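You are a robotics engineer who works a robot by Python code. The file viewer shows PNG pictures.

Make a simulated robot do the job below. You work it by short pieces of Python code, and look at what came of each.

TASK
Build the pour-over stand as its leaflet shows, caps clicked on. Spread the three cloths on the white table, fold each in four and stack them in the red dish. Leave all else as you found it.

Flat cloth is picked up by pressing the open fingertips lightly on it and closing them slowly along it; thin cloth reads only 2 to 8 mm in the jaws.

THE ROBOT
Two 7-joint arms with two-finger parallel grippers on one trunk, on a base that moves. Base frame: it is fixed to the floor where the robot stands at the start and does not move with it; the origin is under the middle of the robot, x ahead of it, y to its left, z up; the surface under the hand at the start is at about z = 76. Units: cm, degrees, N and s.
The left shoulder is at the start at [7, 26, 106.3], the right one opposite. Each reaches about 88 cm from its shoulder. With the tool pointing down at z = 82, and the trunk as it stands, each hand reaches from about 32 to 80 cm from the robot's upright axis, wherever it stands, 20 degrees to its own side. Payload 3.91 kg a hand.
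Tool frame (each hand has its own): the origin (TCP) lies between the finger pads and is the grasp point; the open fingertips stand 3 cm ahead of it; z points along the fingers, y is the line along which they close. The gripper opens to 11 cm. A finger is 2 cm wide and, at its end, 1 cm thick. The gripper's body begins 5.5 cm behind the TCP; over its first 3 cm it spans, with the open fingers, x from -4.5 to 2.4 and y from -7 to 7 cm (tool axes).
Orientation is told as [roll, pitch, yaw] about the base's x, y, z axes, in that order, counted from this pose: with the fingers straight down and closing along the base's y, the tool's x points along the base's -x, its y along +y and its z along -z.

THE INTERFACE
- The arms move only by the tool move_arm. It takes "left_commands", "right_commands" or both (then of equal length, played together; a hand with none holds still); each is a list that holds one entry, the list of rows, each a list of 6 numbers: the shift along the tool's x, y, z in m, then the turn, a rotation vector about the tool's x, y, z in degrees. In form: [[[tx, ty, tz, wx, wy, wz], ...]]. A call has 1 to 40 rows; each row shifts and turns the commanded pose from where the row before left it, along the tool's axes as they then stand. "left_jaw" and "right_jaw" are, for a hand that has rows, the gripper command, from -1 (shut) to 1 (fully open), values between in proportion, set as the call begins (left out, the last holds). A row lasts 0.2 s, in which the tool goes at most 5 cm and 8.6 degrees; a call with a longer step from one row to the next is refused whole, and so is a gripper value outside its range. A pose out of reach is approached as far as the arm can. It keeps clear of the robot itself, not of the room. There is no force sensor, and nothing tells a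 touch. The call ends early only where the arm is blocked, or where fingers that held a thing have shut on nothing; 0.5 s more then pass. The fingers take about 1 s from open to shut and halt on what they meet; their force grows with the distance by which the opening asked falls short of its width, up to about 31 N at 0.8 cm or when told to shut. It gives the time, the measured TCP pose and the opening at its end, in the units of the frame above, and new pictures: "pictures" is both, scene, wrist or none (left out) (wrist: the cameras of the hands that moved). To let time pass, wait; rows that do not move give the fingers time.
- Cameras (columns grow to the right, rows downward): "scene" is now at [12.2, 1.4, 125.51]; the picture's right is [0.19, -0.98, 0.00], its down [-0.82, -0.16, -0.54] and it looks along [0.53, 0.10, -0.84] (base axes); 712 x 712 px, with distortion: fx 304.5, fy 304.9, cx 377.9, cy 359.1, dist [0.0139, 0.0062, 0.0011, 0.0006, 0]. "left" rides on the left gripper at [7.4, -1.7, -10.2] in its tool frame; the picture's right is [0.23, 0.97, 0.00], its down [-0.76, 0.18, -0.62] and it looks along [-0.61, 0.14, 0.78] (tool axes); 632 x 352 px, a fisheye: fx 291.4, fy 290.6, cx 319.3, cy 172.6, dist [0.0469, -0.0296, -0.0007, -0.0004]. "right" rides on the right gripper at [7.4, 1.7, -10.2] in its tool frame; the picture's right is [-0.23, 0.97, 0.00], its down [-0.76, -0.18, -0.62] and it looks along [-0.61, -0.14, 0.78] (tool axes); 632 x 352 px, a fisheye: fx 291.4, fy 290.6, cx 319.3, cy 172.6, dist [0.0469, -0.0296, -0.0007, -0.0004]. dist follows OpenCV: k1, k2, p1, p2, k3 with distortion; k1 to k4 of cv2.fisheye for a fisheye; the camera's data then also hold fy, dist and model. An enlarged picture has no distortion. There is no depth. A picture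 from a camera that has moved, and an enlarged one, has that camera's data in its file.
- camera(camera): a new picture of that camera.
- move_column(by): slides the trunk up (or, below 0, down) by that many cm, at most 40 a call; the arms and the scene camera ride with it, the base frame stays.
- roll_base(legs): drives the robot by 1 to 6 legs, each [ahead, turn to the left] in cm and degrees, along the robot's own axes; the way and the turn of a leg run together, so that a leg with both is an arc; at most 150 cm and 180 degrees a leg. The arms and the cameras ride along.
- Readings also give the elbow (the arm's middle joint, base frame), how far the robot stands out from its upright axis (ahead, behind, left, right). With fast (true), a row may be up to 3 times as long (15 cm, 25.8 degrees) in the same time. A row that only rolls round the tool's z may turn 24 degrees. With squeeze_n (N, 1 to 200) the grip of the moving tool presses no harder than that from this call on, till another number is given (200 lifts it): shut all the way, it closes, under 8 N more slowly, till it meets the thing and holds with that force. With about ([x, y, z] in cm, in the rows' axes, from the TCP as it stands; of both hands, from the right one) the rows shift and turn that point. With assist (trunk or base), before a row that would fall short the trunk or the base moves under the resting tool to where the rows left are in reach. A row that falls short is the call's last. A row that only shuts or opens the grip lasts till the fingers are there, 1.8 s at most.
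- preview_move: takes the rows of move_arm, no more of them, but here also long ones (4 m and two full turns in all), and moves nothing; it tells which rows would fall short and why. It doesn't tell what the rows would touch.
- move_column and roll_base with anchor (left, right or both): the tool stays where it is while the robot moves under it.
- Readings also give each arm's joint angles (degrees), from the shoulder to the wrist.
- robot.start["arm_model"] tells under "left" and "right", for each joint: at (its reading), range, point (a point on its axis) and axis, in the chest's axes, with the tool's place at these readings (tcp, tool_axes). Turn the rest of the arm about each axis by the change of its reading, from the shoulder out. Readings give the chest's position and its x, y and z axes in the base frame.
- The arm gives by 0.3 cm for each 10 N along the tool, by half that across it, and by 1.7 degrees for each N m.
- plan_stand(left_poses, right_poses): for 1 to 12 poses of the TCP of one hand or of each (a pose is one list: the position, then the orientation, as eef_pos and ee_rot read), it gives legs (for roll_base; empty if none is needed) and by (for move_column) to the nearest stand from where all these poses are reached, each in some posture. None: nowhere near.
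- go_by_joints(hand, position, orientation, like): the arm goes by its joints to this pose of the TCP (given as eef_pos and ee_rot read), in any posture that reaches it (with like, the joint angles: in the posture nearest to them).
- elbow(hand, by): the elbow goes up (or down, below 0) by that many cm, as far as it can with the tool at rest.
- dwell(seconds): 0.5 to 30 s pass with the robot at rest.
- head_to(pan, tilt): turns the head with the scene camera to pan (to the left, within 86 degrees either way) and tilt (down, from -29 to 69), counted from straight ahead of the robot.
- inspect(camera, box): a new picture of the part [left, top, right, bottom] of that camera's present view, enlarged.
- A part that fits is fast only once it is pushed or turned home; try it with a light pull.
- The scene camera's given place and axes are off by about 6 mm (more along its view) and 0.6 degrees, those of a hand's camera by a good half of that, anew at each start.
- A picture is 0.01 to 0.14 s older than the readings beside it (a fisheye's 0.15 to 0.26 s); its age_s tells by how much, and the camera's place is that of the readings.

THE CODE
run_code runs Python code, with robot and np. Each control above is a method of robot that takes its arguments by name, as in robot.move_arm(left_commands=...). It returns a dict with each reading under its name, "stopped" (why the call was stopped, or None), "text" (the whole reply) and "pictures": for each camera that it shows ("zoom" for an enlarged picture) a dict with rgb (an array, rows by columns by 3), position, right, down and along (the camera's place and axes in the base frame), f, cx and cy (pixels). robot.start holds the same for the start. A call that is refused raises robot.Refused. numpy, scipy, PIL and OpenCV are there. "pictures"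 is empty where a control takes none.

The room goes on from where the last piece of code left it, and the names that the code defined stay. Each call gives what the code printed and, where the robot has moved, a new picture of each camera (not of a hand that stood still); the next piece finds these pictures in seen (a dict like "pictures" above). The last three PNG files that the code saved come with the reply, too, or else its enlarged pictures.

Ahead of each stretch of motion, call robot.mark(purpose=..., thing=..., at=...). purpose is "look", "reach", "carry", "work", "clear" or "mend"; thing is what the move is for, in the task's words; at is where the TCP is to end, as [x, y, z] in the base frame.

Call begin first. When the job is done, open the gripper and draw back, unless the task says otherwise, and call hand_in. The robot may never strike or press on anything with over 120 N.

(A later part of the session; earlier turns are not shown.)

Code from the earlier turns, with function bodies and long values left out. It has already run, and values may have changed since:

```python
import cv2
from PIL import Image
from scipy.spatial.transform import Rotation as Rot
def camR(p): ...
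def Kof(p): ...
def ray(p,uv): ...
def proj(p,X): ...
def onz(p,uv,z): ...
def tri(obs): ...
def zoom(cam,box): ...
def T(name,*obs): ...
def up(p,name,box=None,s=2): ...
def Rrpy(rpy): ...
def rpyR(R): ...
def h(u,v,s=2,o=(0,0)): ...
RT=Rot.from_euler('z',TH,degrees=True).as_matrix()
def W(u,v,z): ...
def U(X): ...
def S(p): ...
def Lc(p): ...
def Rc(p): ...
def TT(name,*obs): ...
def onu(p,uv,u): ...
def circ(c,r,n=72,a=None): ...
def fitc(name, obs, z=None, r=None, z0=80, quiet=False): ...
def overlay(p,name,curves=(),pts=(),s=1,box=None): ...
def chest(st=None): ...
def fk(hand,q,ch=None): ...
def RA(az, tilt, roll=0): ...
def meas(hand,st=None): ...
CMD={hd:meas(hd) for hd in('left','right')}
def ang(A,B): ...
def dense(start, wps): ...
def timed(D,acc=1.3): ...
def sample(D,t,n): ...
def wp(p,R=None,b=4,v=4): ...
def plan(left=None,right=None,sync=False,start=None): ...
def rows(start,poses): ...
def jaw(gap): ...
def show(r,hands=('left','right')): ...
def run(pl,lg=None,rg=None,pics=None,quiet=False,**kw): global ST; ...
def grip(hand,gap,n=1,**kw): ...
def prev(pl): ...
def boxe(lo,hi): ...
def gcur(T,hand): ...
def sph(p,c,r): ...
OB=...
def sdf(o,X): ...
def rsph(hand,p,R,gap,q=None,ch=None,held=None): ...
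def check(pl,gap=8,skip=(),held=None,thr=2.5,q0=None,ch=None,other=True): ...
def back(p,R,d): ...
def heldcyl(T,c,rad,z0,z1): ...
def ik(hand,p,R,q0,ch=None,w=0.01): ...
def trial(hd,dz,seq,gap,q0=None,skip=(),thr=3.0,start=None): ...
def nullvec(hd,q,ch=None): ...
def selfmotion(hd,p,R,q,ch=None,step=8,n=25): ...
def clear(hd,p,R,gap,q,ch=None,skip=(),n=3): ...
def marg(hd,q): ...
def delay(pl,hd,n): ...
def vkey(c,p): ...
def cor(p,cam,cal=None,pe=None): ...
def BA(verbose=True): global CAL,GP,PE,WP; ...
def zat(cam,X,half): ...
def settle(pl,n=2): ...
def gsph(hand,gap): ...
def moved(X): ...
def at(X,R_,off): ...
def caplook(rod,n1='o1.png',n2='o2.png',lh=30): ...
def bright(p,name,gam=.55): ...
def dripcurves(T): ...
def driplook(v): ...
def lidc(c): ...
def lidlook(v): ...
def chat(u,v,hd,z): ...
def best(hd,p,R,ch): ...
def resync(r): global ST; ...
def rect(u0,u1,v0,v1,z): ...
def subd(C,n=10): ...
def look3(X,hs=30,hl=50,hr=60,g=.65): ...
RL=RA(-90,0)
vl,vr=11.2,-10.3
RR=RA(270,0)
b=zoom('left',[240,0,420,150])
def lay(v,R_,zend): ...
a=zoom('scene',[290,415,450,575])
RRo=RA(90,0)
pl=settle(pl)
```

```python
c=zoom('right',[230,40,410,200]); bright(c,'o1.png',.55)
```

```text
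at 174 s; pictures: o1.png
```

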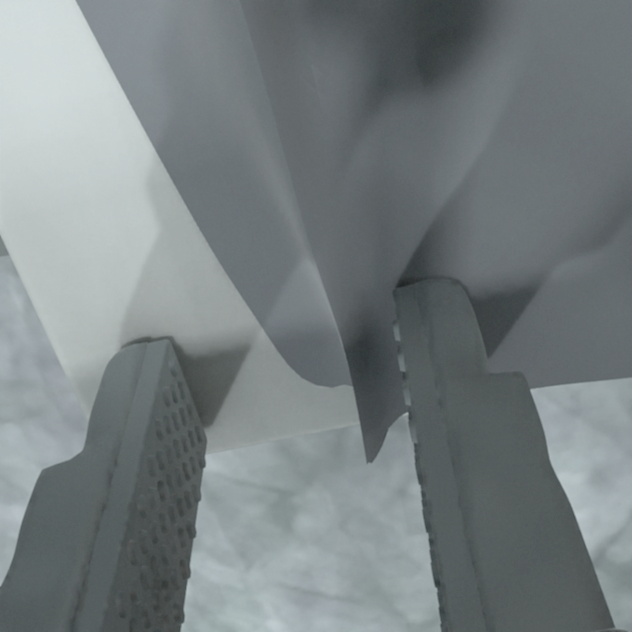

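```python
del OB['grey']
pl=settle(plan(left=[wp(W(26.4,vl,83),RL,2,2.5),wp(W(36,9.5,89),RL)],right=[wp(W(26.4,vr,83),RR,2,2.5),wp(W(36,-9,89),RR)],sync=True)); check(pl,3.3)
run(pl)
def ortho(p,u0,u1,v0,v1,z=76.1,s=20):
    vv,uu=np.meshgrid(np.arange(v1,v0,-1/s),np.arange(u1,u0,-1/s))
    X=np.c_[uu.ravel(),vv.ravel(),np.full(uu.size,z)]@RT.T
    uv=proj(p,X).reshape(*uu.shape,2).astype(np.float32)
    return cv2.remap(np.ascontiguousarray(p['rgb']),uv[...,0],uv[...,1],cv2.INTER_CUBIC)
def grid(im,u0,u1,v0,v1,s=20,step=5,gam=.7):
    im=(255*(im/255.)**gam).astype(np.uint8); ov=im.copy()
    for u in np.arange(np.ceil(u0/step)*step,u1,step):
        y=int(round((u1-u)*s)); cv2.line(ov,(0,y),(im.shape[1],y),(0,255,255),1); cv2.putText(im,'%d'%u,(2,y-2),0,.45,(255,0,0),1); cv2.putText(ov,'%d'%u,(2,y-2),0,.45,(255,0,0),1)
    for v in np.arange(np.ceil(v0/step)*step,v1,step):
        x=int(round((v1-v)*s)); cv2.line(ov,(x,0),(x,im.shape[0]),(0,255,255),1); cv2.putText(im,'%d'%v,(x+2,12),0,.45,(255,0,0),1); cv2.putText(ov,'%d'%v,(x+2,12),0,.45,(255,0,0),1)
    return cv2.addWeighted(im,.7,ov,.3,0)
def zreg(cam,u0,u1,v0,v1,z=76.1):
    p=cor(robot.camera(camera=cam)['pictures'][cam],cam); uv=proj(p,subd(rect(u0,u1,v0,v1,z))); Hh,Ww=p['rgb'].shape[:2]
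    lo=np.clip(uv.min(0),0,[Ww-20,Hh-20]); hi=np.clip(uv.max(0),20,[Ww,Hh])
    return cor(zoom(cam,[*lo,*hi]),cam)
def top(cam,name,u0,u1,v0,v1,z=76.1,s=20,gam=.7):
    p=zreg(cam,u0,u1,v0,v1,z); Image.fromarray(grid(ortho(p,u0,u1,v0,v1,z,s),u0,u1,v0,v1,s,gam=gam)).save(name); return p
a=top('scene','o1.png',21,53,-15,17); b=top('left','o2.png',21,53,-15,17); c=top('right','o3.png',21,53,-15,17)
```

```text
left 9 rows; q end [  96.    8. -117.  126.  -65.  -10.  115.] ikerr 0.01 elb [ 44.87  28.64 125.7 ] j5 [ 37.26   8.92 115.63]
right 9 rows; q end [  97.    7. -118.  126.  -63.  -10.  -65.] ikerr 0.00 elb [ 44.72 -27.77 126.5 ] j5 [ 37.19  -8.45 115.65]
  arms apart (4.0, 8, 'flange', 'cam')
  close: r finger-table 1.1@0, l finger-table 1.2@0
t 175.5 stopped: None
left uvz [35.93  9.39 89.01] err [-0.07 -0.11  0.01] 0.2deg gap 3.3 q [96.1, 7.8, -117.1, 126.6, -65.2, -10.3, 115.2] elb [ 44.91  28.34 125.9 ]
right uvz [36.09 -9.05 89.01] err [ 0.09 -0.05  0.01] 0.2deg gap 3.3 q [97.2, 6.6, -118.3, 125.6, -63.3, -9.4, -65.3] elb [ 44.68 -27.77 126.5 ]
at 176 s; pictures: scene, right, left, o1.png, o2.png, o3.png
```

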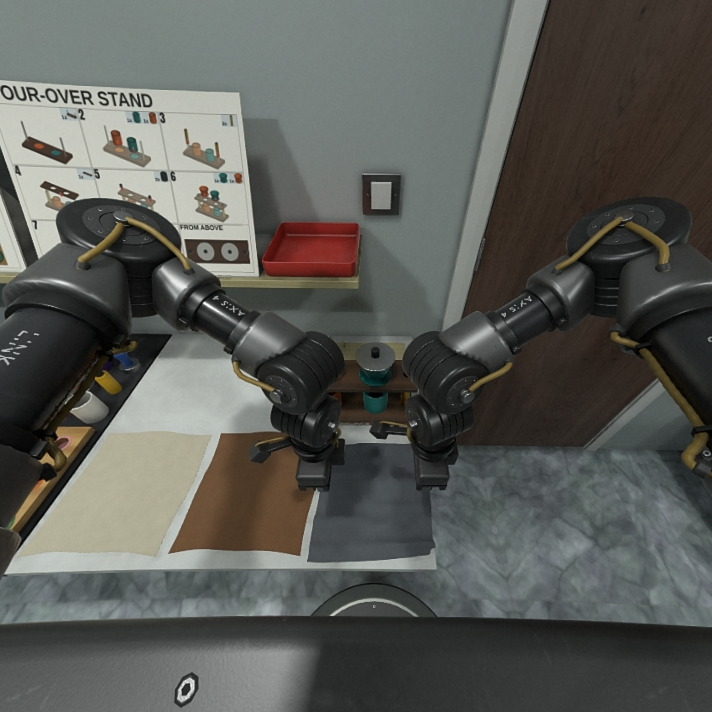

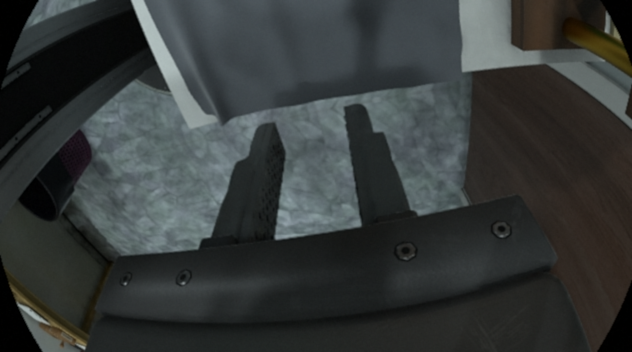

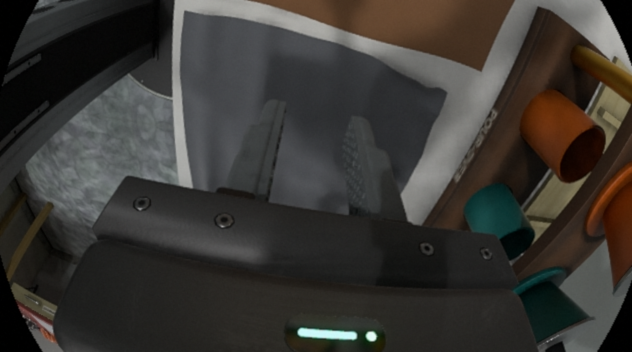

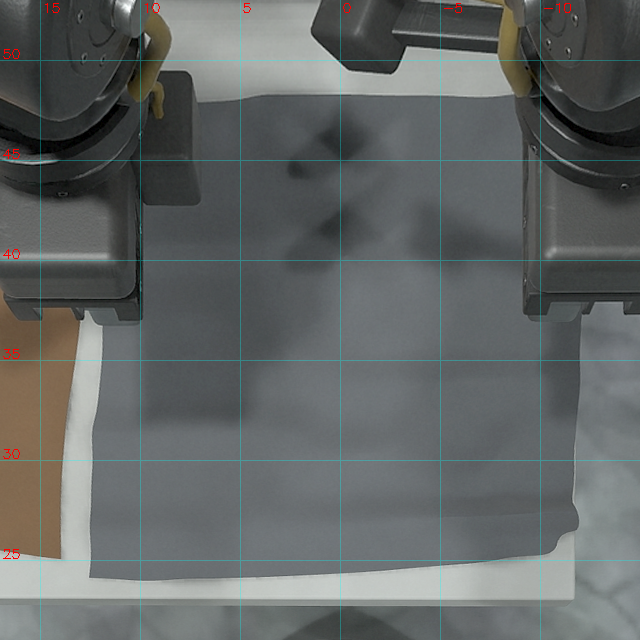

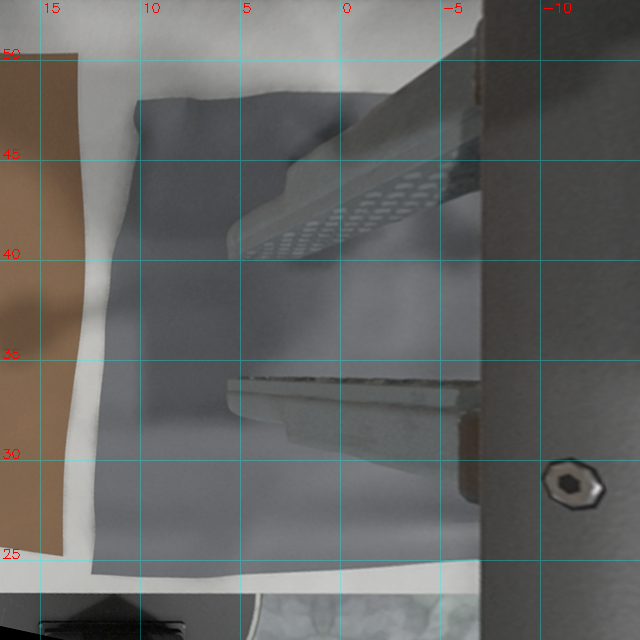

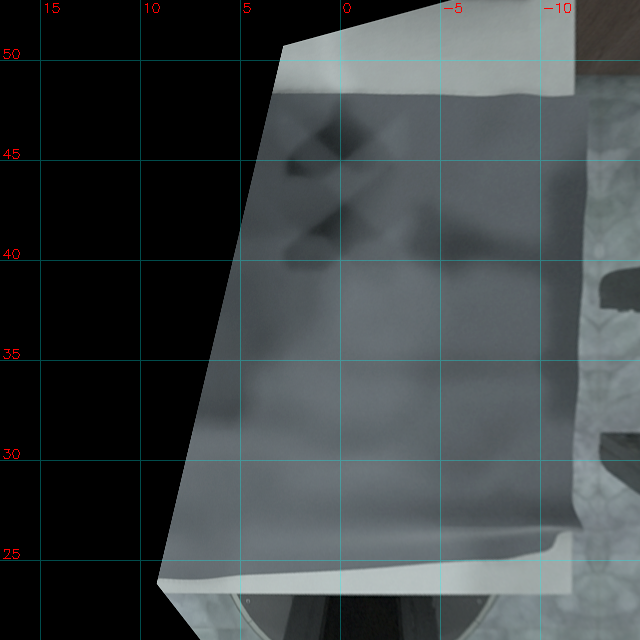

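```python
Sp0=zoom('scene',[0,400,460,600])
ZL_,ZR_=79.0,78.95
def down(p,R_,z): return [wp(np.r_[p[:2],z+3.2],R_,2,3.5),wp(np.r_[p[:2],z+1],R_,.5,2),wp(np.r_[p[:2],z],R_,v=.6)]
pL=W(36.13,8.9,0); pR=W(36.22,-9.1,0)
robot.mark(purpose='reach',thing='middle line of the grey cloth',at=[*pL[:2],ZL_])
run(plan(left=down(pL,RL,ZL_),right=down(pR,RR,ZR_),sync=True),lg=3.6,rg=3.6)
robot.mark(purpose='work',thing='grey cloth, first fold',at=list(W(36,9,80)))
run({'left':[CMD['left']],'right':[CMD['right']]},lg=0,rg=0,squeeze_n=7)
b=zoom('left',[200,20,440,200]); c=zoom('right',[190,20,430,200]); bright(b,'o1.png',.6); bright(c,'o2.png',.6)
```

```text
t 177.0 stopped: None
left uvz [36.15  8.83 79.13] err [ 0.02 -0.07  0.13] 0.3deg gap 3.6 q [83.3, 6.3, -123.4, 113.8, -60.9, -19.5, 104.6] elb [ 44.54  27.49 117.2 ]
right uvz [36.27 -9.14 79.12] err [ 0.05 -0.04  0.17] 0.2deg gap 3.6 q [84.1, 6.0, -124.7, 113.7, -59.3, -18.8, -75.9] elb [ 44.49 -27.51 117.7 ]
t 179.6 stopped: None
left uvz [36.14  8.82 79.13] err [ 0.01 -0.08  0.13] 0.2deg gap 0.21 q [83.4, 6.3, -123.3, 113.7, -60.8, -19.0, 104.5] elb [ 44.54  27.49 117.2 ]
right uvz [36.2  -9.1  79.12] err [-0.02  0.    0.17] 0.3deg gap 0.21 q [84.2, 5.9, -124.6, 113.8, -59.4, -18.9, -75.9] elb [ 44.49 -27.51 117.7 ]
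at 180 s; pictures: scene, right, left, o1.png, o2.png
```

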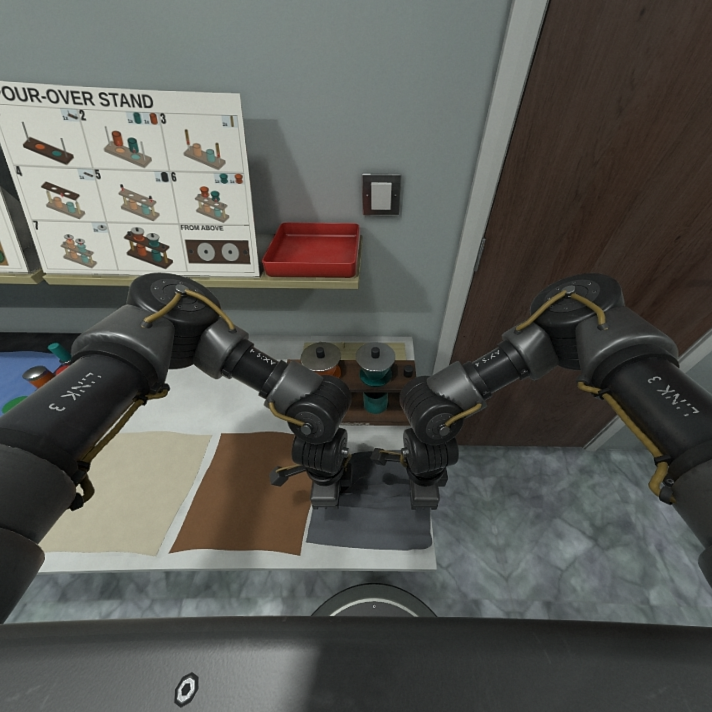

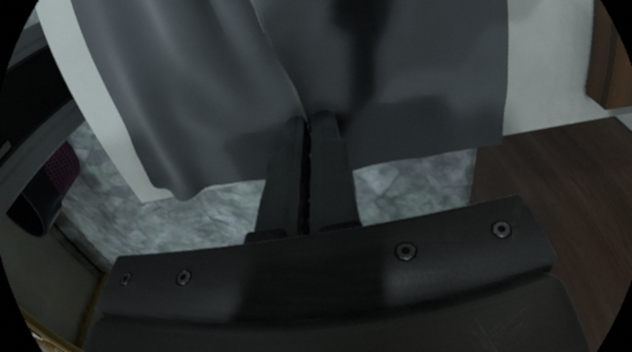

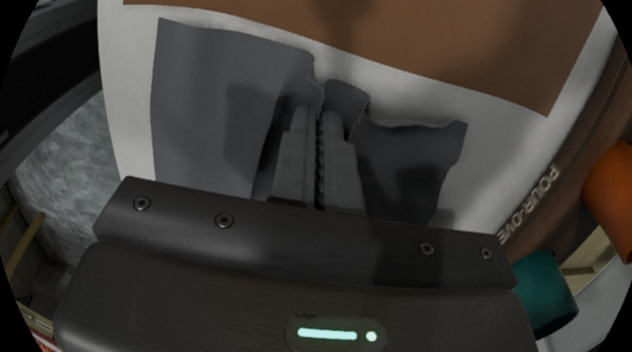

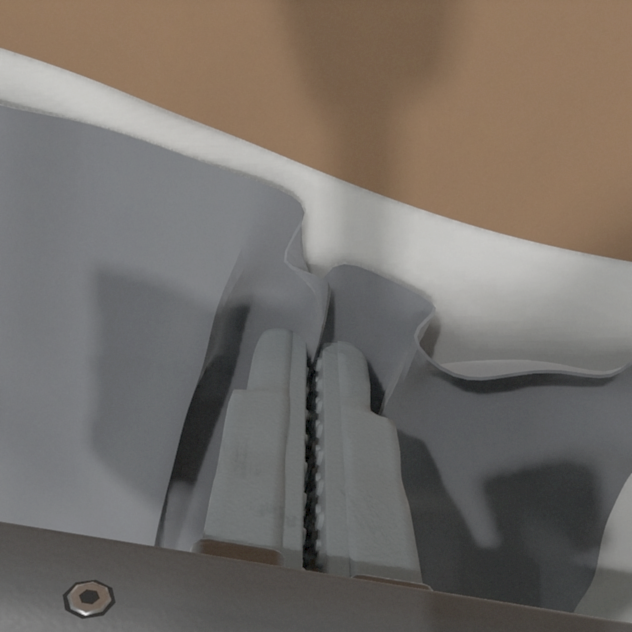

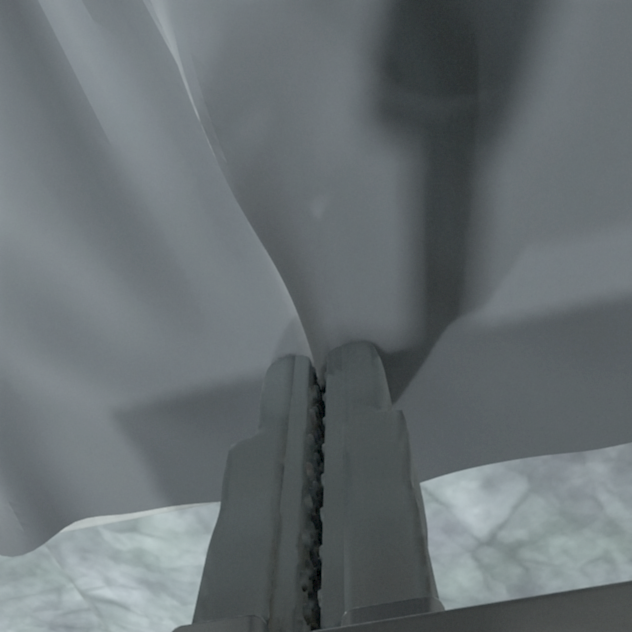

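```python
def tipw(u,v,z,R_,b=2,sp=2.5): return wp(W(u,v,z)-3*R_[:,2],R_,b,sp)
def Ry_(t): return Rot.from_rotvec(W(0,1,0)*np.radians(-t)).as_matrix()   # fingers lean away from the robot
def lift(v,R_): return [tipw(36.2,v,86.5,R_,2.5,2.2),tipw(49,v,88.3,R_,sp=2.5)]
pl=settle(plan(left=lift(8.9,RL),right=lift(-9.1,RR),sync=True),3); check(pl,.3)
run(pl,lg=0,rg=0,squeeze_n=20)
a=zoom('scene',[290,370,450,530]); b=zoom('left',[200,0,440,180]); c=zoom('right',[190,0,430,180])
bright(a,'o1.png',.65);bright(b,'o2.png',.6); bright(c,'o3.png',.6)
```

```text
left 14 rows; q end [  99.   10. -117.  101.  -64.    4.   90.] ikerr 0.00 elb [ 44.48  29.73 127.98] j5 [ 48.4    8.9  118.03]
right 14 rows; q end [ 100.    9. -118.  101.  -62.    5.  -90.] ikerr 0.00 elb [ 44.29 -29.67 128.45] j5 [ 48.33  -9.1  118.03]
  arms apart (3.5, 0, 'flange', 'cam')
  close: l body-odr 1.0@10, r finger-table 1.2@0, l finger-table 1.2@0
t 182.5 stopped: None
left uvz [48.96  8.8  91.33] err [-0.04 -0.1   0.03] 0.0deg gap 0.21 q [99.6, 9.8, -116.9, 101.2, -63.5, 4.5, 90.4] elb [ 44.52  29.58 128.2 ]
right uvz [49.07 -9.14 91.31] err [ 0.07 -0.04  0.01] 0.3deg gap 0.18 q [100.6, 9.3, -118.7, 101.2, -61.8, 5.1, -89.9] elb [ 44.3  -29.57 128.7 ]
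at 183 s; pictures: scene, right, left, o1.png, o2.png, o3.png
```

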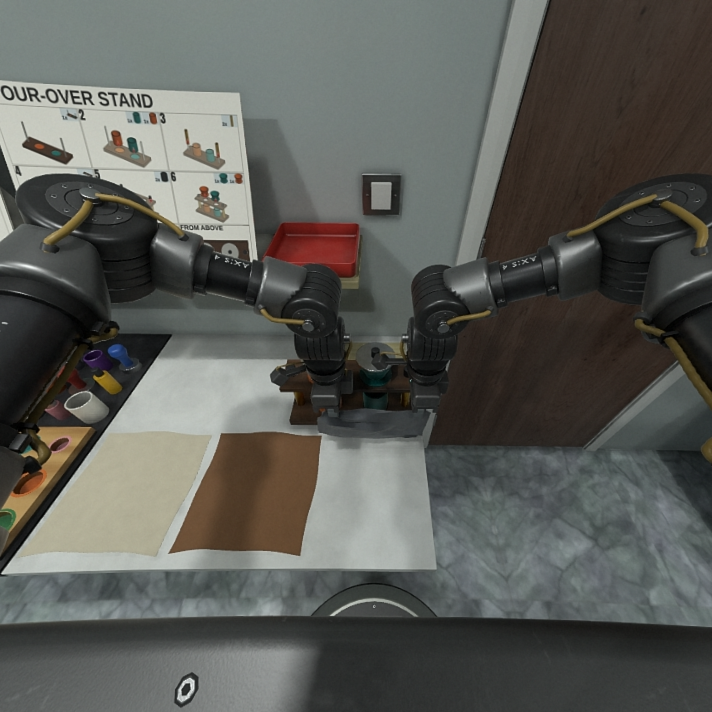

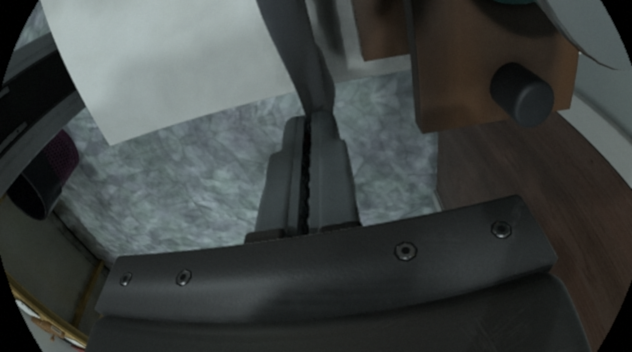

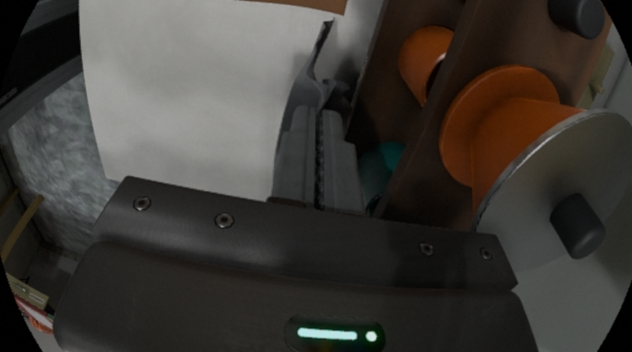

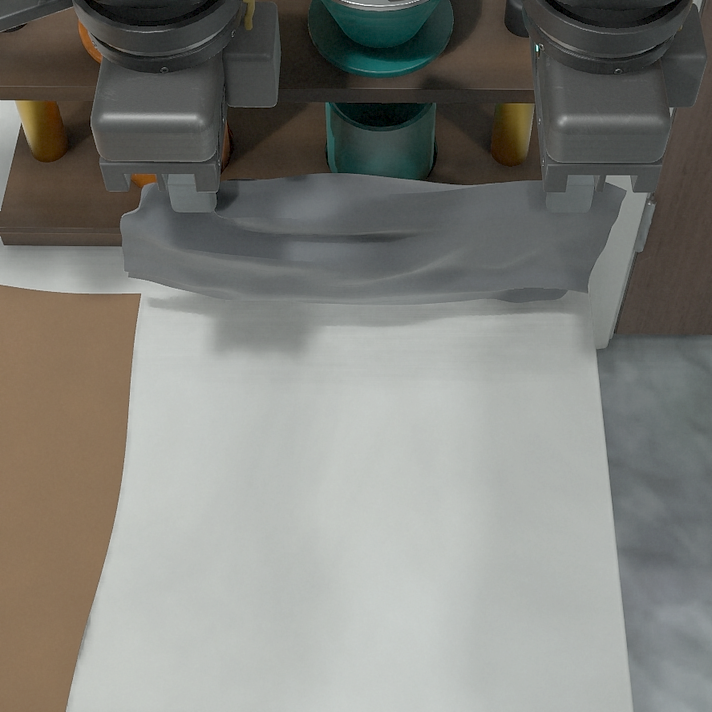

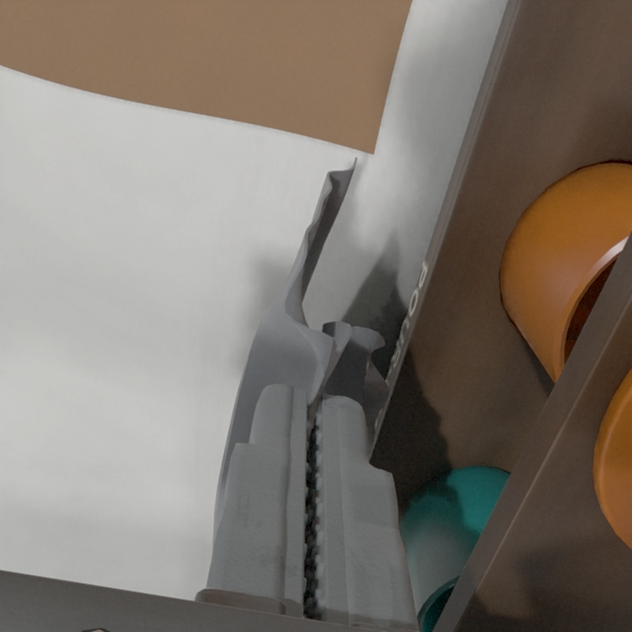

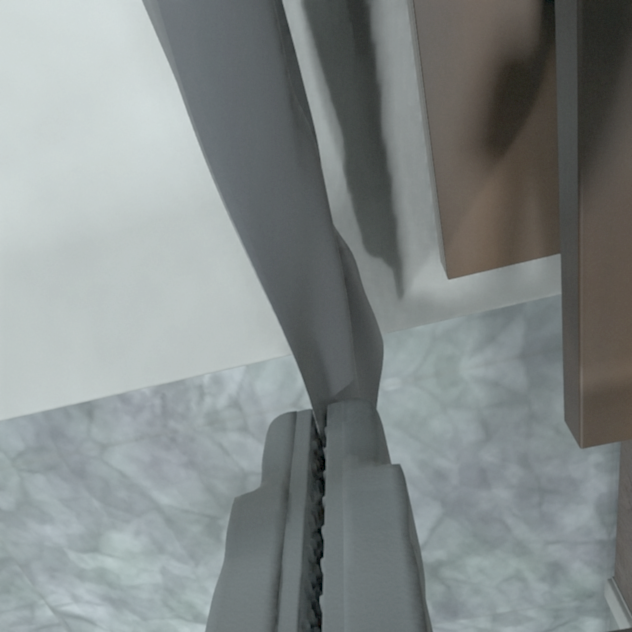

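```python
b=zoom('left',[285,10,375,120]); a=zoom('scene',[308,398,368,458]); a2=zoom('scene',[380,398,440,458])
bright(b,'o1.png',.5);bright(a,'o2.png',.5);bright(a2,'o3.png',.5)
```

```text
at 183 s; pictures: o1.png, o2.png, o3.png
```

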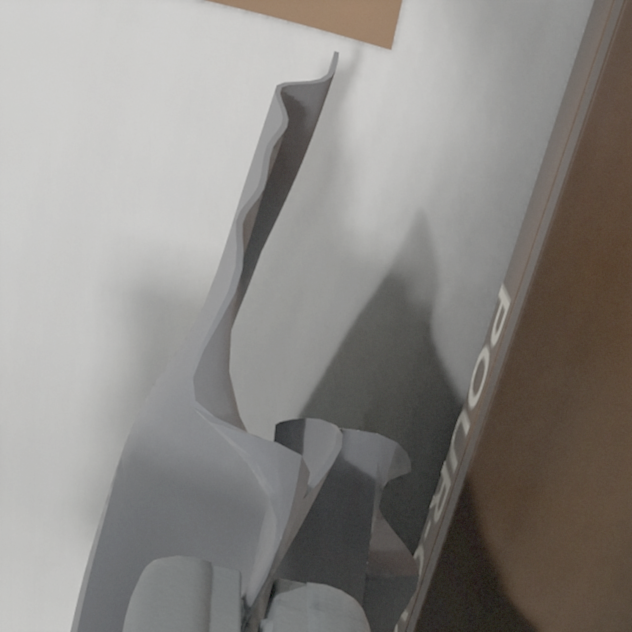

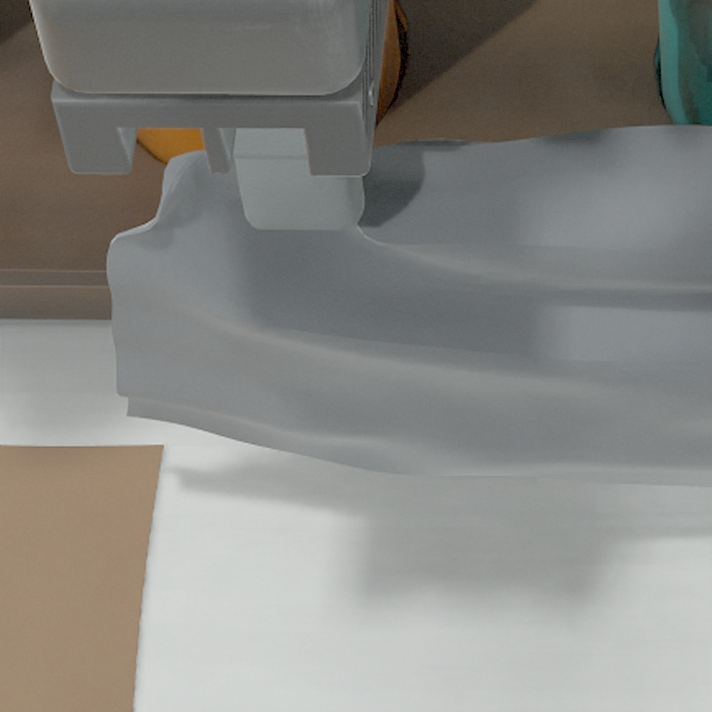

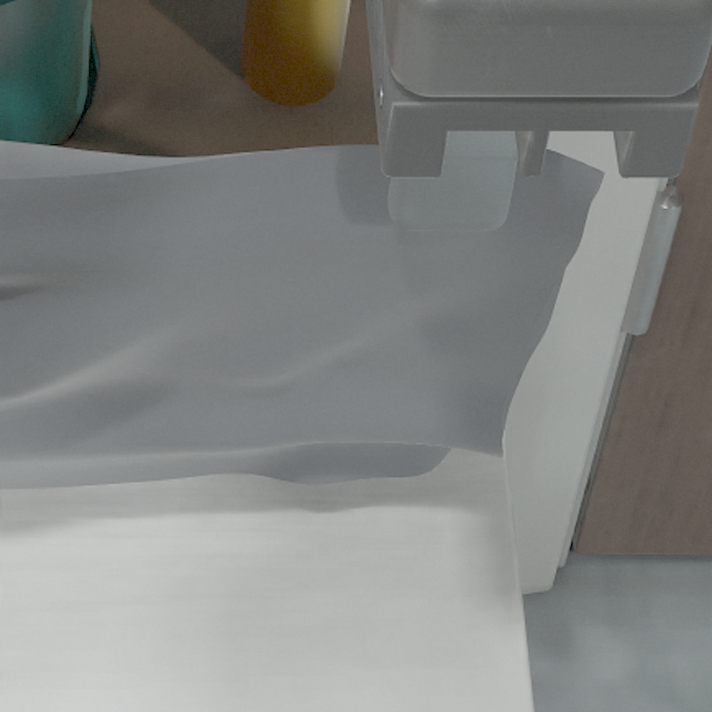

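```python
def lay1(v,R_): return [tipw(48.2,v,86.8,R_,.7,1.3),tipw(44.5,v,84.8,Ry_(10)@R_,2,2),tipw(36.5,v,78.2,Ry_(33)@R_,1,2),tipw(34.8,v,77.1,Ry_(35)@R_,sp=1)]
pl=settle(plan(left=lay1(8.9,RL),right=lay1(-9.1,RR),sync=True),2); check(pl,.3); print(prev(pl))
```

```text
left 15 rows; q end [  82.  -22. -145.  125.  -82.  -51.  161.] ikerr 2.84 elb [ 40.81  10.25 115.8 ] j5 [ 24.16   3.15 100.94]
right 15 rows; q end [  82.  -21. -145.  125.  -83.  -51.  -19.] ikerr 2.84 elb [ 40.83 -10.69 115.72] j5 [ 24.23  -3.35 100.93]
  arms apart (-4.1, 14, 'j5', 'j5')
  close: l body-odr 0.6@0, l finger-table 0.7@12, r finger-table 0.7@12
left hand would fall short: row 9, 10, 11, 12, 13 (row 9: the arm would meet the other arm; short by 1.7 cm and 3.0 degrees; another posture of the arm reaches the last pose; with assist the robot looks for a place from which the rows are in reach)
right hand would fall short: row 11, 12, 13 (row 11: joint 2, 3, 5 at its end (1 is at the shoulder); short by 0.6 cm and 1.0 degrees; another posture of the arm reaches the last pose; with assist the robot looks for a place from which the rows are in reach)
at 183 s; pictures: scene
```

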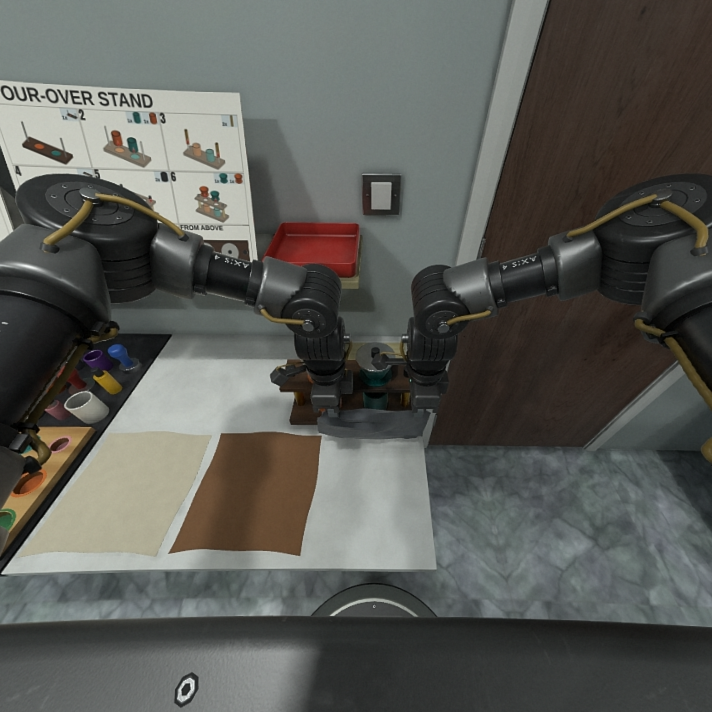

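```python
for t_ in(10,15,20):
    def lay1(v,R_): return [tipw(47.6,v,87,R_,.7,1.3),tipw(44.5,v,85,Ry_(4)@R_,2,2),tipw(36.7,v,78,Ry_(t_)@R_,1,2),tipw(35.2,v,76.75,Ry_(t_)@R_,sp=1)]
    pl=settle(plan(left=lay1(8.9,RL),right=lay1(-9.1,RR),sync=True),2); check(pl,.3); print(t_,prev(pl))
```

```text
left 13 rows; q end [  84.    1. -127.  122.  -66.  -33.  119.] ikerr 0.00 elb [ 44.52  24.09 117.23] j5 [ 33.88   6.86 105.46]
right 13 rows; q end [  85.    0. -128.  122.  -64.  -33.  -61.] ikerr 0.01 elb [ 44.45 -23.97 117.77] j5 [ 33.87  -7.08 105.48]
  arms apart (3.3, 10, 'j5', 'j5')
  close: l finger-table 0.7@10, r finger-table 0.7@10, l body-odr 0.9@0
10 every row is in reach
left 14 rows; q end [  83.   -3. -129.  124.  -69.  -39.  127.] ikerr 0.01 elb [ 44.25  21.7  116.82] j5 [ 31.7    5.98 104.84]
right 14 rows; q end [  84.   -3. -131.  124.  -68.  -39.  -53.] ikerr 0.01 elb [ 44.17 -21.58 117.34] j5 [ 31.7   -6.21 104.85]
  arms apart (1.6, 13, 'j5', 'j5')
  close: l finger-table 0.7@11, r finger-table 0.7@11, l body-odr 0.9@0
15 every row is in reach
left 14 rows; q end [  82.   -8. -133.  125.  -74.  -44.  137.] ikerr 0.01 elb [ 43.67  18.64 116.26] j5 [ 29.22   4.96 103.92]
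right 14 rows; q end [  83.   -8. -134.  125.  -73.  -44.  -43.] ikerr 0.01 elb [ 43.58 -18.52 116.76] j5 [ 29.24  -5.18 103.93]
  arms apart (-0.5, 11, 'j5', 'j5')
  close: l finger-table 0.6@11, r finger-table 0.6@11, l body-odr 0.9@0
20 right hand would fall short: row 11, 12 (row 11: the arm would meet the other arm; short by 1.1 cm and 0.0 degrees; another posture of the arm reaches the last pose; with assist the robot looks for a place from which the rows are in reach)
at 183 s; pictures: scene
```

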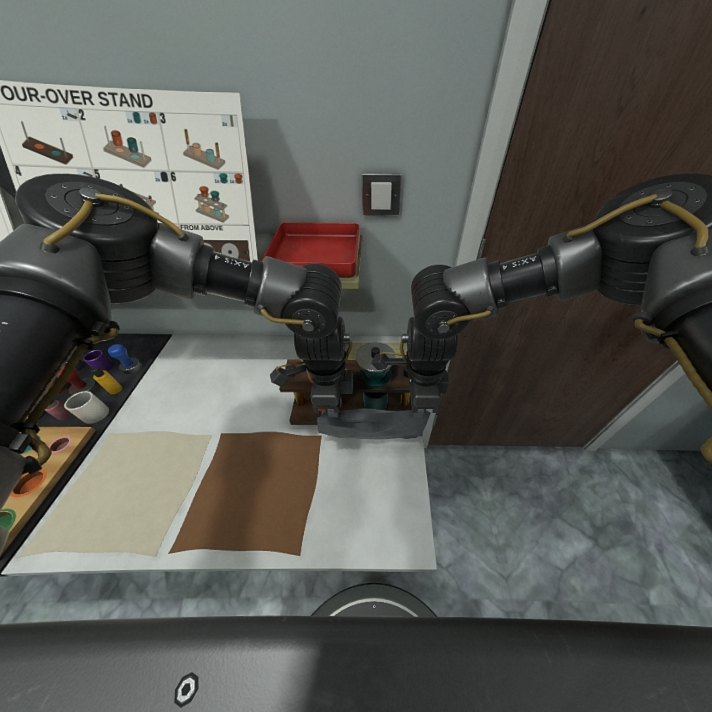

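```python
t_=8
def lay1(v,R_): return [tipw(47.6,v,87,R_,.7,1.3),tipw(44,v,85,Ry_(3)@R_,2,2),tipw(35.7,v,77.8,Ry_(t_)@R_,1,2),tipw(33.8,v,76.7,Ry_(t_)@R_,sp=1)]
pl=settle(plan(left=lay1(8.9,RL),right=lay1(-9.1,RR),sync=True),2); check(pl,.3); pv=prev(pl); print(pv)
if pv.startswith('every'):
    run(pl)
    a=top('scene','o1.png',21,53,-15,17); b=zoom('left',[230,0,560,220]); c=zoom('right',[230,0,560,220]); bright(b,'o2.png',.6); bright(c,'o3.png',.6)
```

```text
left 14 rows; q end [  83.    1. -127.  123.  -66.  -32.  120.] ikerr 0.00 elb [ 44.47  24.   116.95] j5 [ 33.34   6.86 105.5 ]
right 14 rows; q end [  84.    0. -128.  123.  -64.  -32.  -60.] ikerr 0.00 elb [ 44.4  -23.88 117.5 ] j5 [ 33.33  -7.09 105.51]
  arms apart (3.4, 13, 'j5', 'j5')
  close: l finger-table 0.7@11, r finger-table 0.7@11, l body-odr 0.9@0
every row is in reach
t 186.3 stopped: None
left uvz [33.37  8.82 79.67] err [-0.02 -0.08 -0.  ] 0.1deg gap 0.21 q [82.6, 1.1, -126.2, 122.4, -66.2, -32.1, 119.7] elb [ 44.44  24.11 116.7 ]
right uvz [33.45 -9.13 79.69] err [ 0.06 -0.03  0.02] 0.3deg gap 0.18 q [84.0, 0.4, -127.9, 122.3, -63.8, -31.4, -61.1] elb [ 44.44 -23.97 117.6 ]
at 186 s; pictures: scene, right, left, o1.png, o2.png, o3.png
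```

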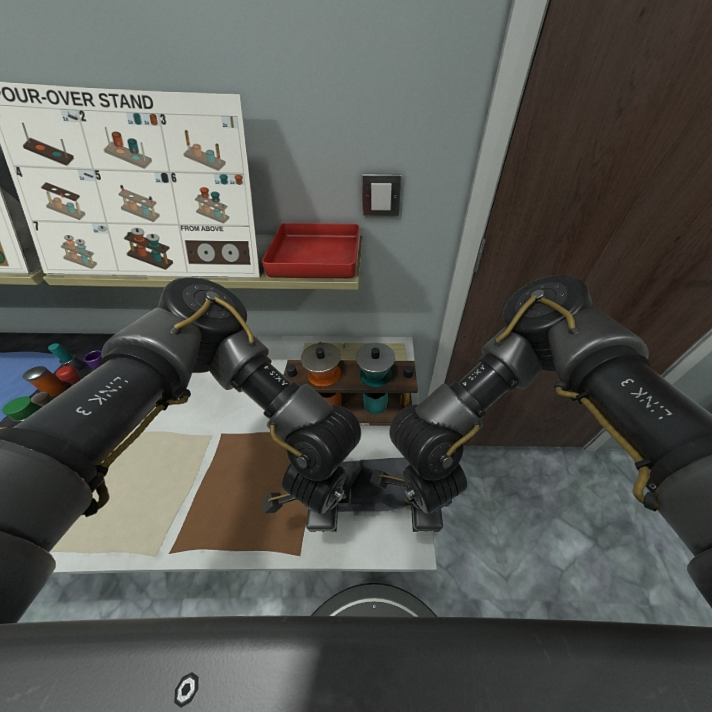

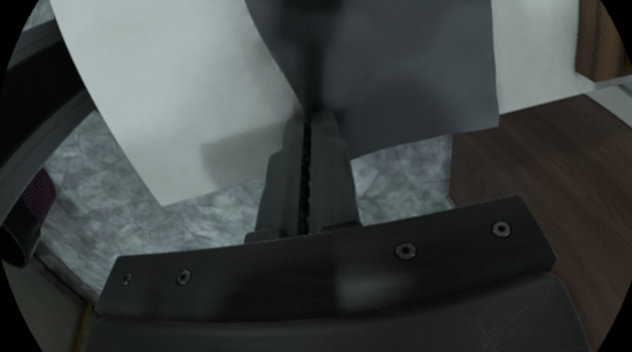

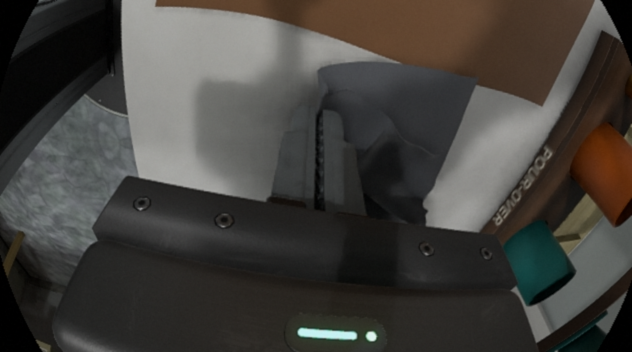

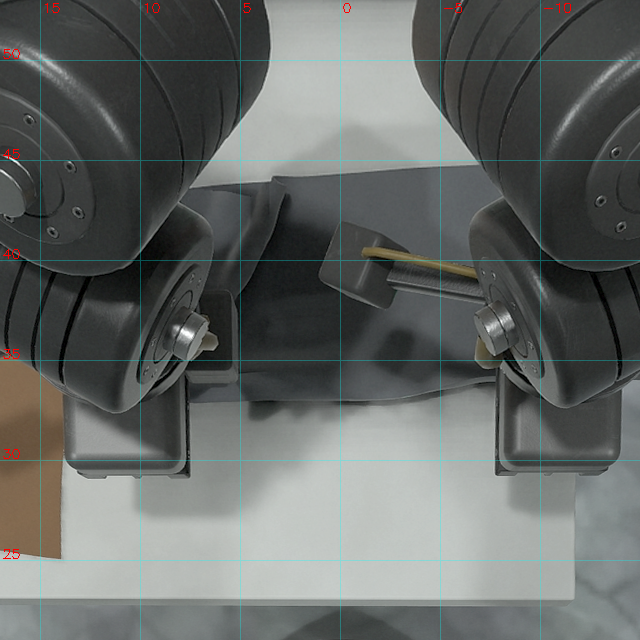

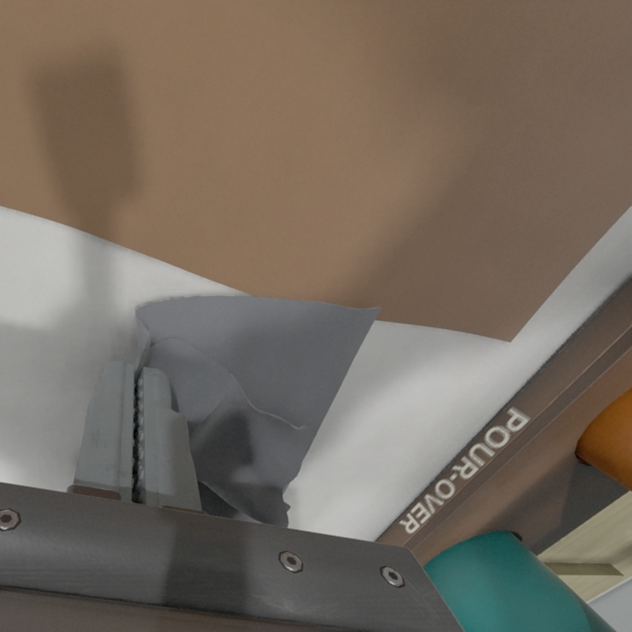

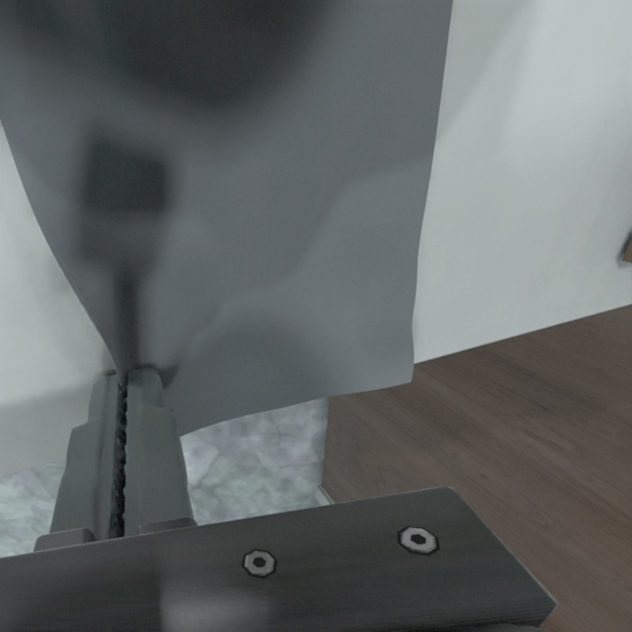

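```python
robot.mark(purpose='clear',thing='grey cloth',at=list(W(36,20,90)))
Lt,Rt_=Ry_(8)@RL,Ry_(8)@RR
def rel(v,R_,R2,v2): return [tipw(30.6,v,76.7,Ry_(3)@R_,.7,1),tipw(30.2,v,81,R_,2,2.5),tipw(38,v2,86,R2,sp=3.5)]
pl=plan(left=rel(8.9,RL,RL,18),right=rel(-9.1,RR,RA(215,0),-15),sync=False)
pl=settle({k:[CMD[k]]+x for k,x in pl.items()}); check(pl,3); pv=prev(pl); print(pv)
if pv.startswith('every'):
    run(pl,lg=3,rg=3)
    a=top('scene','o1.png',21,53,-15,17); b=top('left','o2.png',26,50,-2,20,s=28); c=zoom('left',[230,30,480,220]); bright(c,'o3.png',.6)
```

```text
left 18 rows; q end [  97.   23. -121.  129.  -64.  -12.  102.] ikerr 0.01 elb [ 42.9   38.25 126.26] j5 [ 39.57  17.67 115.59]
right 18 rows; q end [  97.   17. -120.  127.  -63.  -11.  -20.] ikerr 0.01 elb [ 43.73 -34.82 126.62] j5 [ 39.39 -14.62 115.62]
  arms apart (3.4, 0, 'j5', 'j5')
  close: l finger-table 0.5@0, r finger-table 0.5@0
every row is in reach
t 190.5 stopped: None
left uvz [37.97 17.94 88.97] err [-0.03 -0.06 -0.03] 0.1deg gap 3.0 q [96.9, 23.0, -120.5, 129.2, -64.0, -12.0, 102.0] elb [ 42.89  38.18 126.2 ]
right uvz [ 38.07 -15.07  88.96] err [ 0.07 -0.07 -0.04] 0.4deg gap 3.0 q [96.9, 17.8, -119.8, 126.9, -63.4, -10.6, -20.6] elb [ 43.71 -35.09 126.3 ]
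at 191 s; pictures: scene, right, left, o1.png, o2.png, o3.png
```

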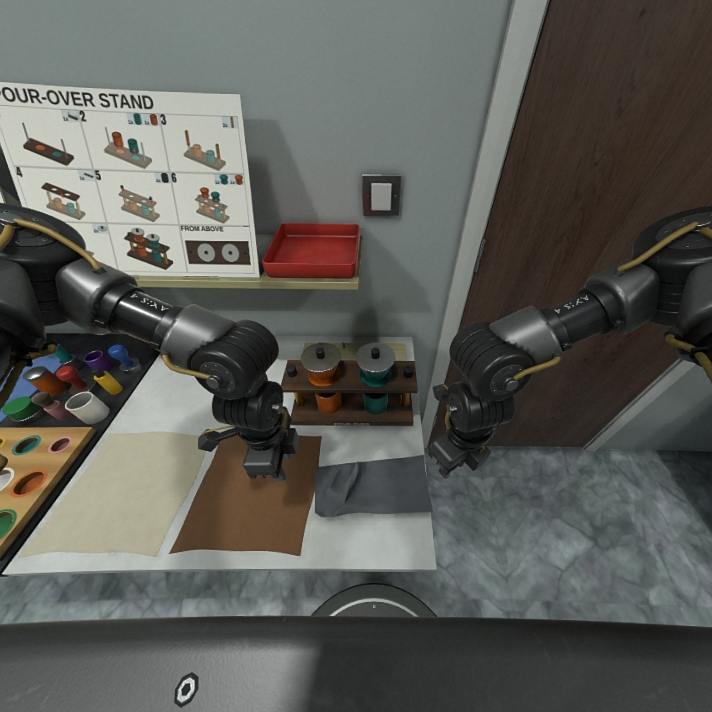

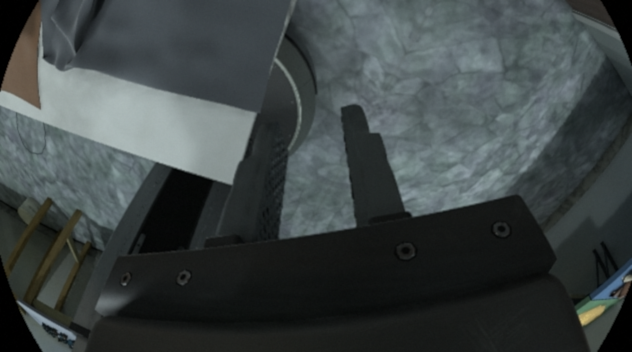

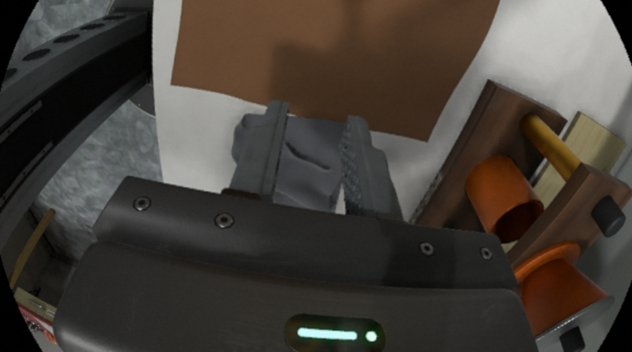

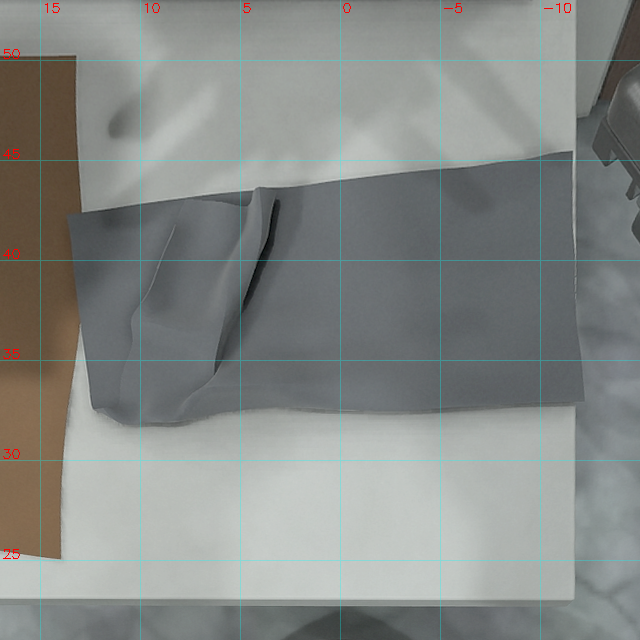

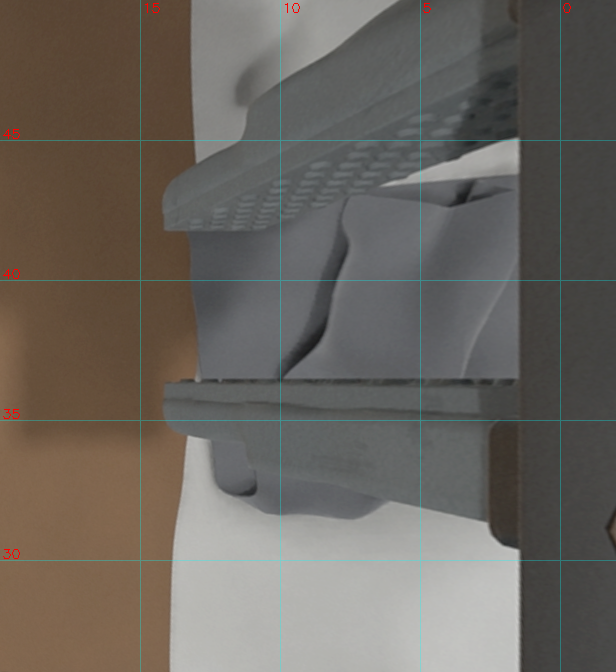

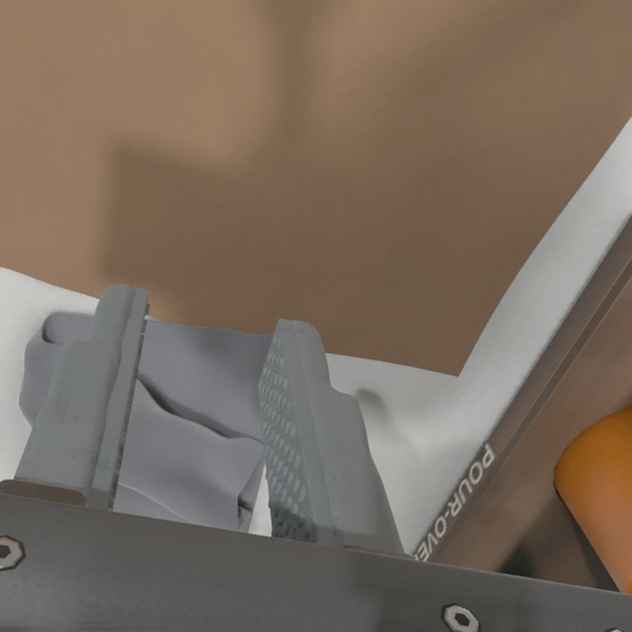

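```python
a=zoom('scene',[308,455,372,522]); b=zoom('left',[222,100,300,190]); c=zoom('right',[20,0,130,100])
bright(a,'o1.png',.5);bright(b,'o2.png',.5);bright(c,'o3.png',.5)
```

```text
at 191 s; pictures: o1.png, o2.png, o3.png
```

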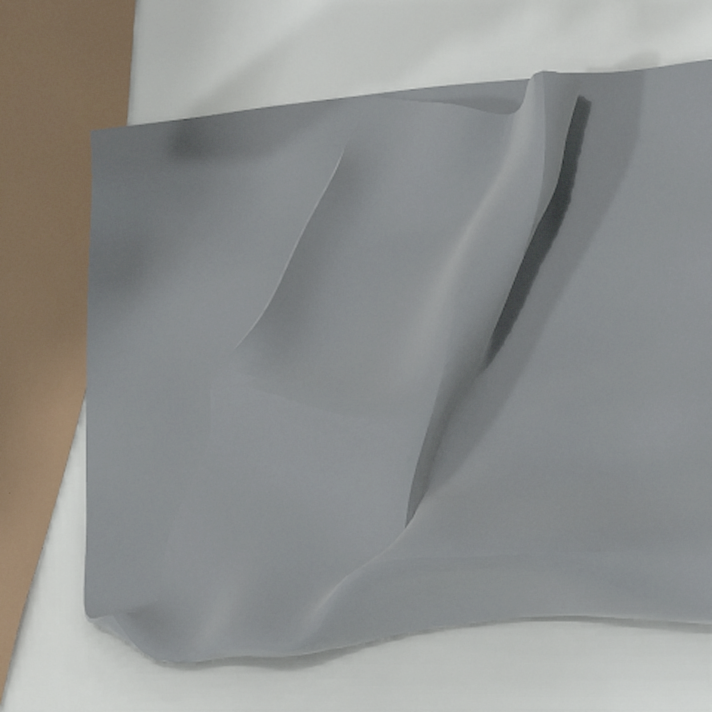

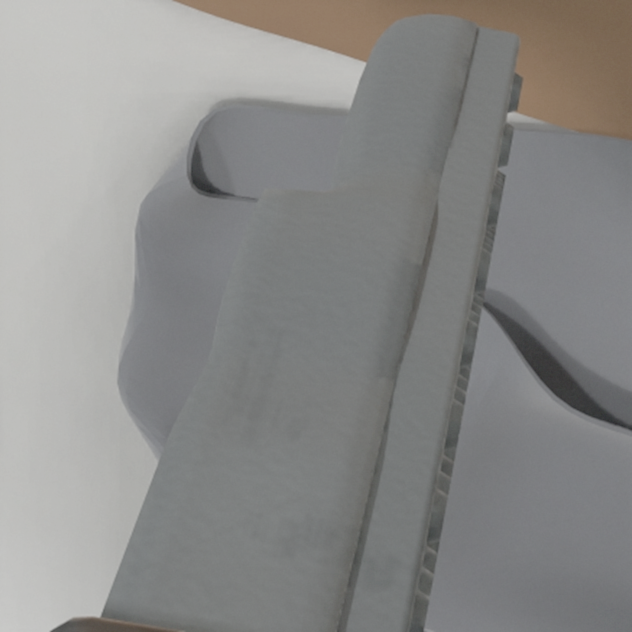

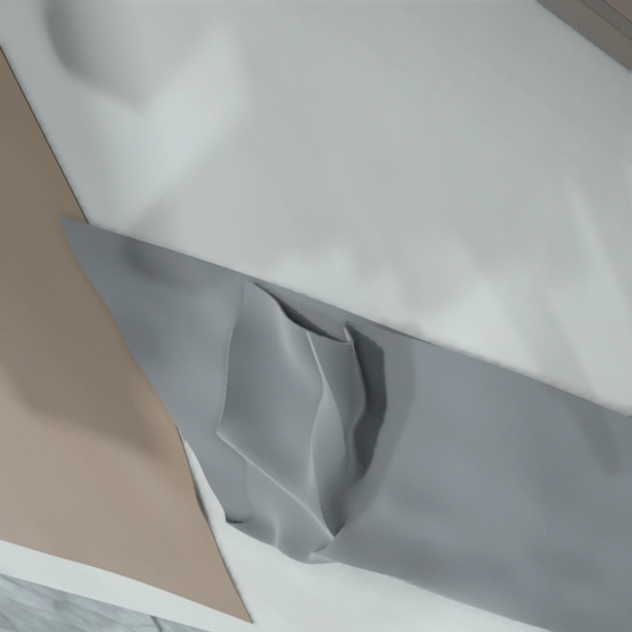

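```python
TT('top corner',(S(a),(358,98)),(Rc(c),(245,282))); TT('kink',(S(a),(237,350)),(Rc(c),(218,433))); TT('bottom corner',(S(a),(92,130)),(Rc(c),(62,217))); TT('pleat',(S(a),(540,72)),(Rc(c),(308,333)))
R180=RA(187,0); RLs=RA(-83,0)
pl=plan(left=down(W(41.5,6.7,0),RLs,79.15),right=down(W(41.5,-8,0),R180,79.1),sync=True); check(pl,0.3); print(prev(pl))
```

```text
top corner [42.91  7.95 76.23] [0.07 0.07]
kink [37.09  9.76 77.61] [0.03 0.03]
bottom corner [42.23 13.61 76.21] [0.01 0.01]
pleat [42.46  3.94 78.72] [0.01 0.01]
left 8 rows; q end [  84.    5. -121.  102.  -60.  -12.  103.] ikerr 0.00 elb [ 44.6   26.6  117.71] j5 [ 43.16   6.54 105.72]
right 8 rows; q end [  84.    7. -121.  103.  -60.  -13.   -3.] ikerr 0.01 elb [ 44.4  -27.95 117.62] j5 [ 43.26  -7.86 105.65]
  arms apart (3.7, 5, 'j5', 'j5')
  close: r finger-table 0.2@7, l finger-table 0.2@7, r cam-top 2.0@7
every row is in reach
at 191 s; pictures: scene
```

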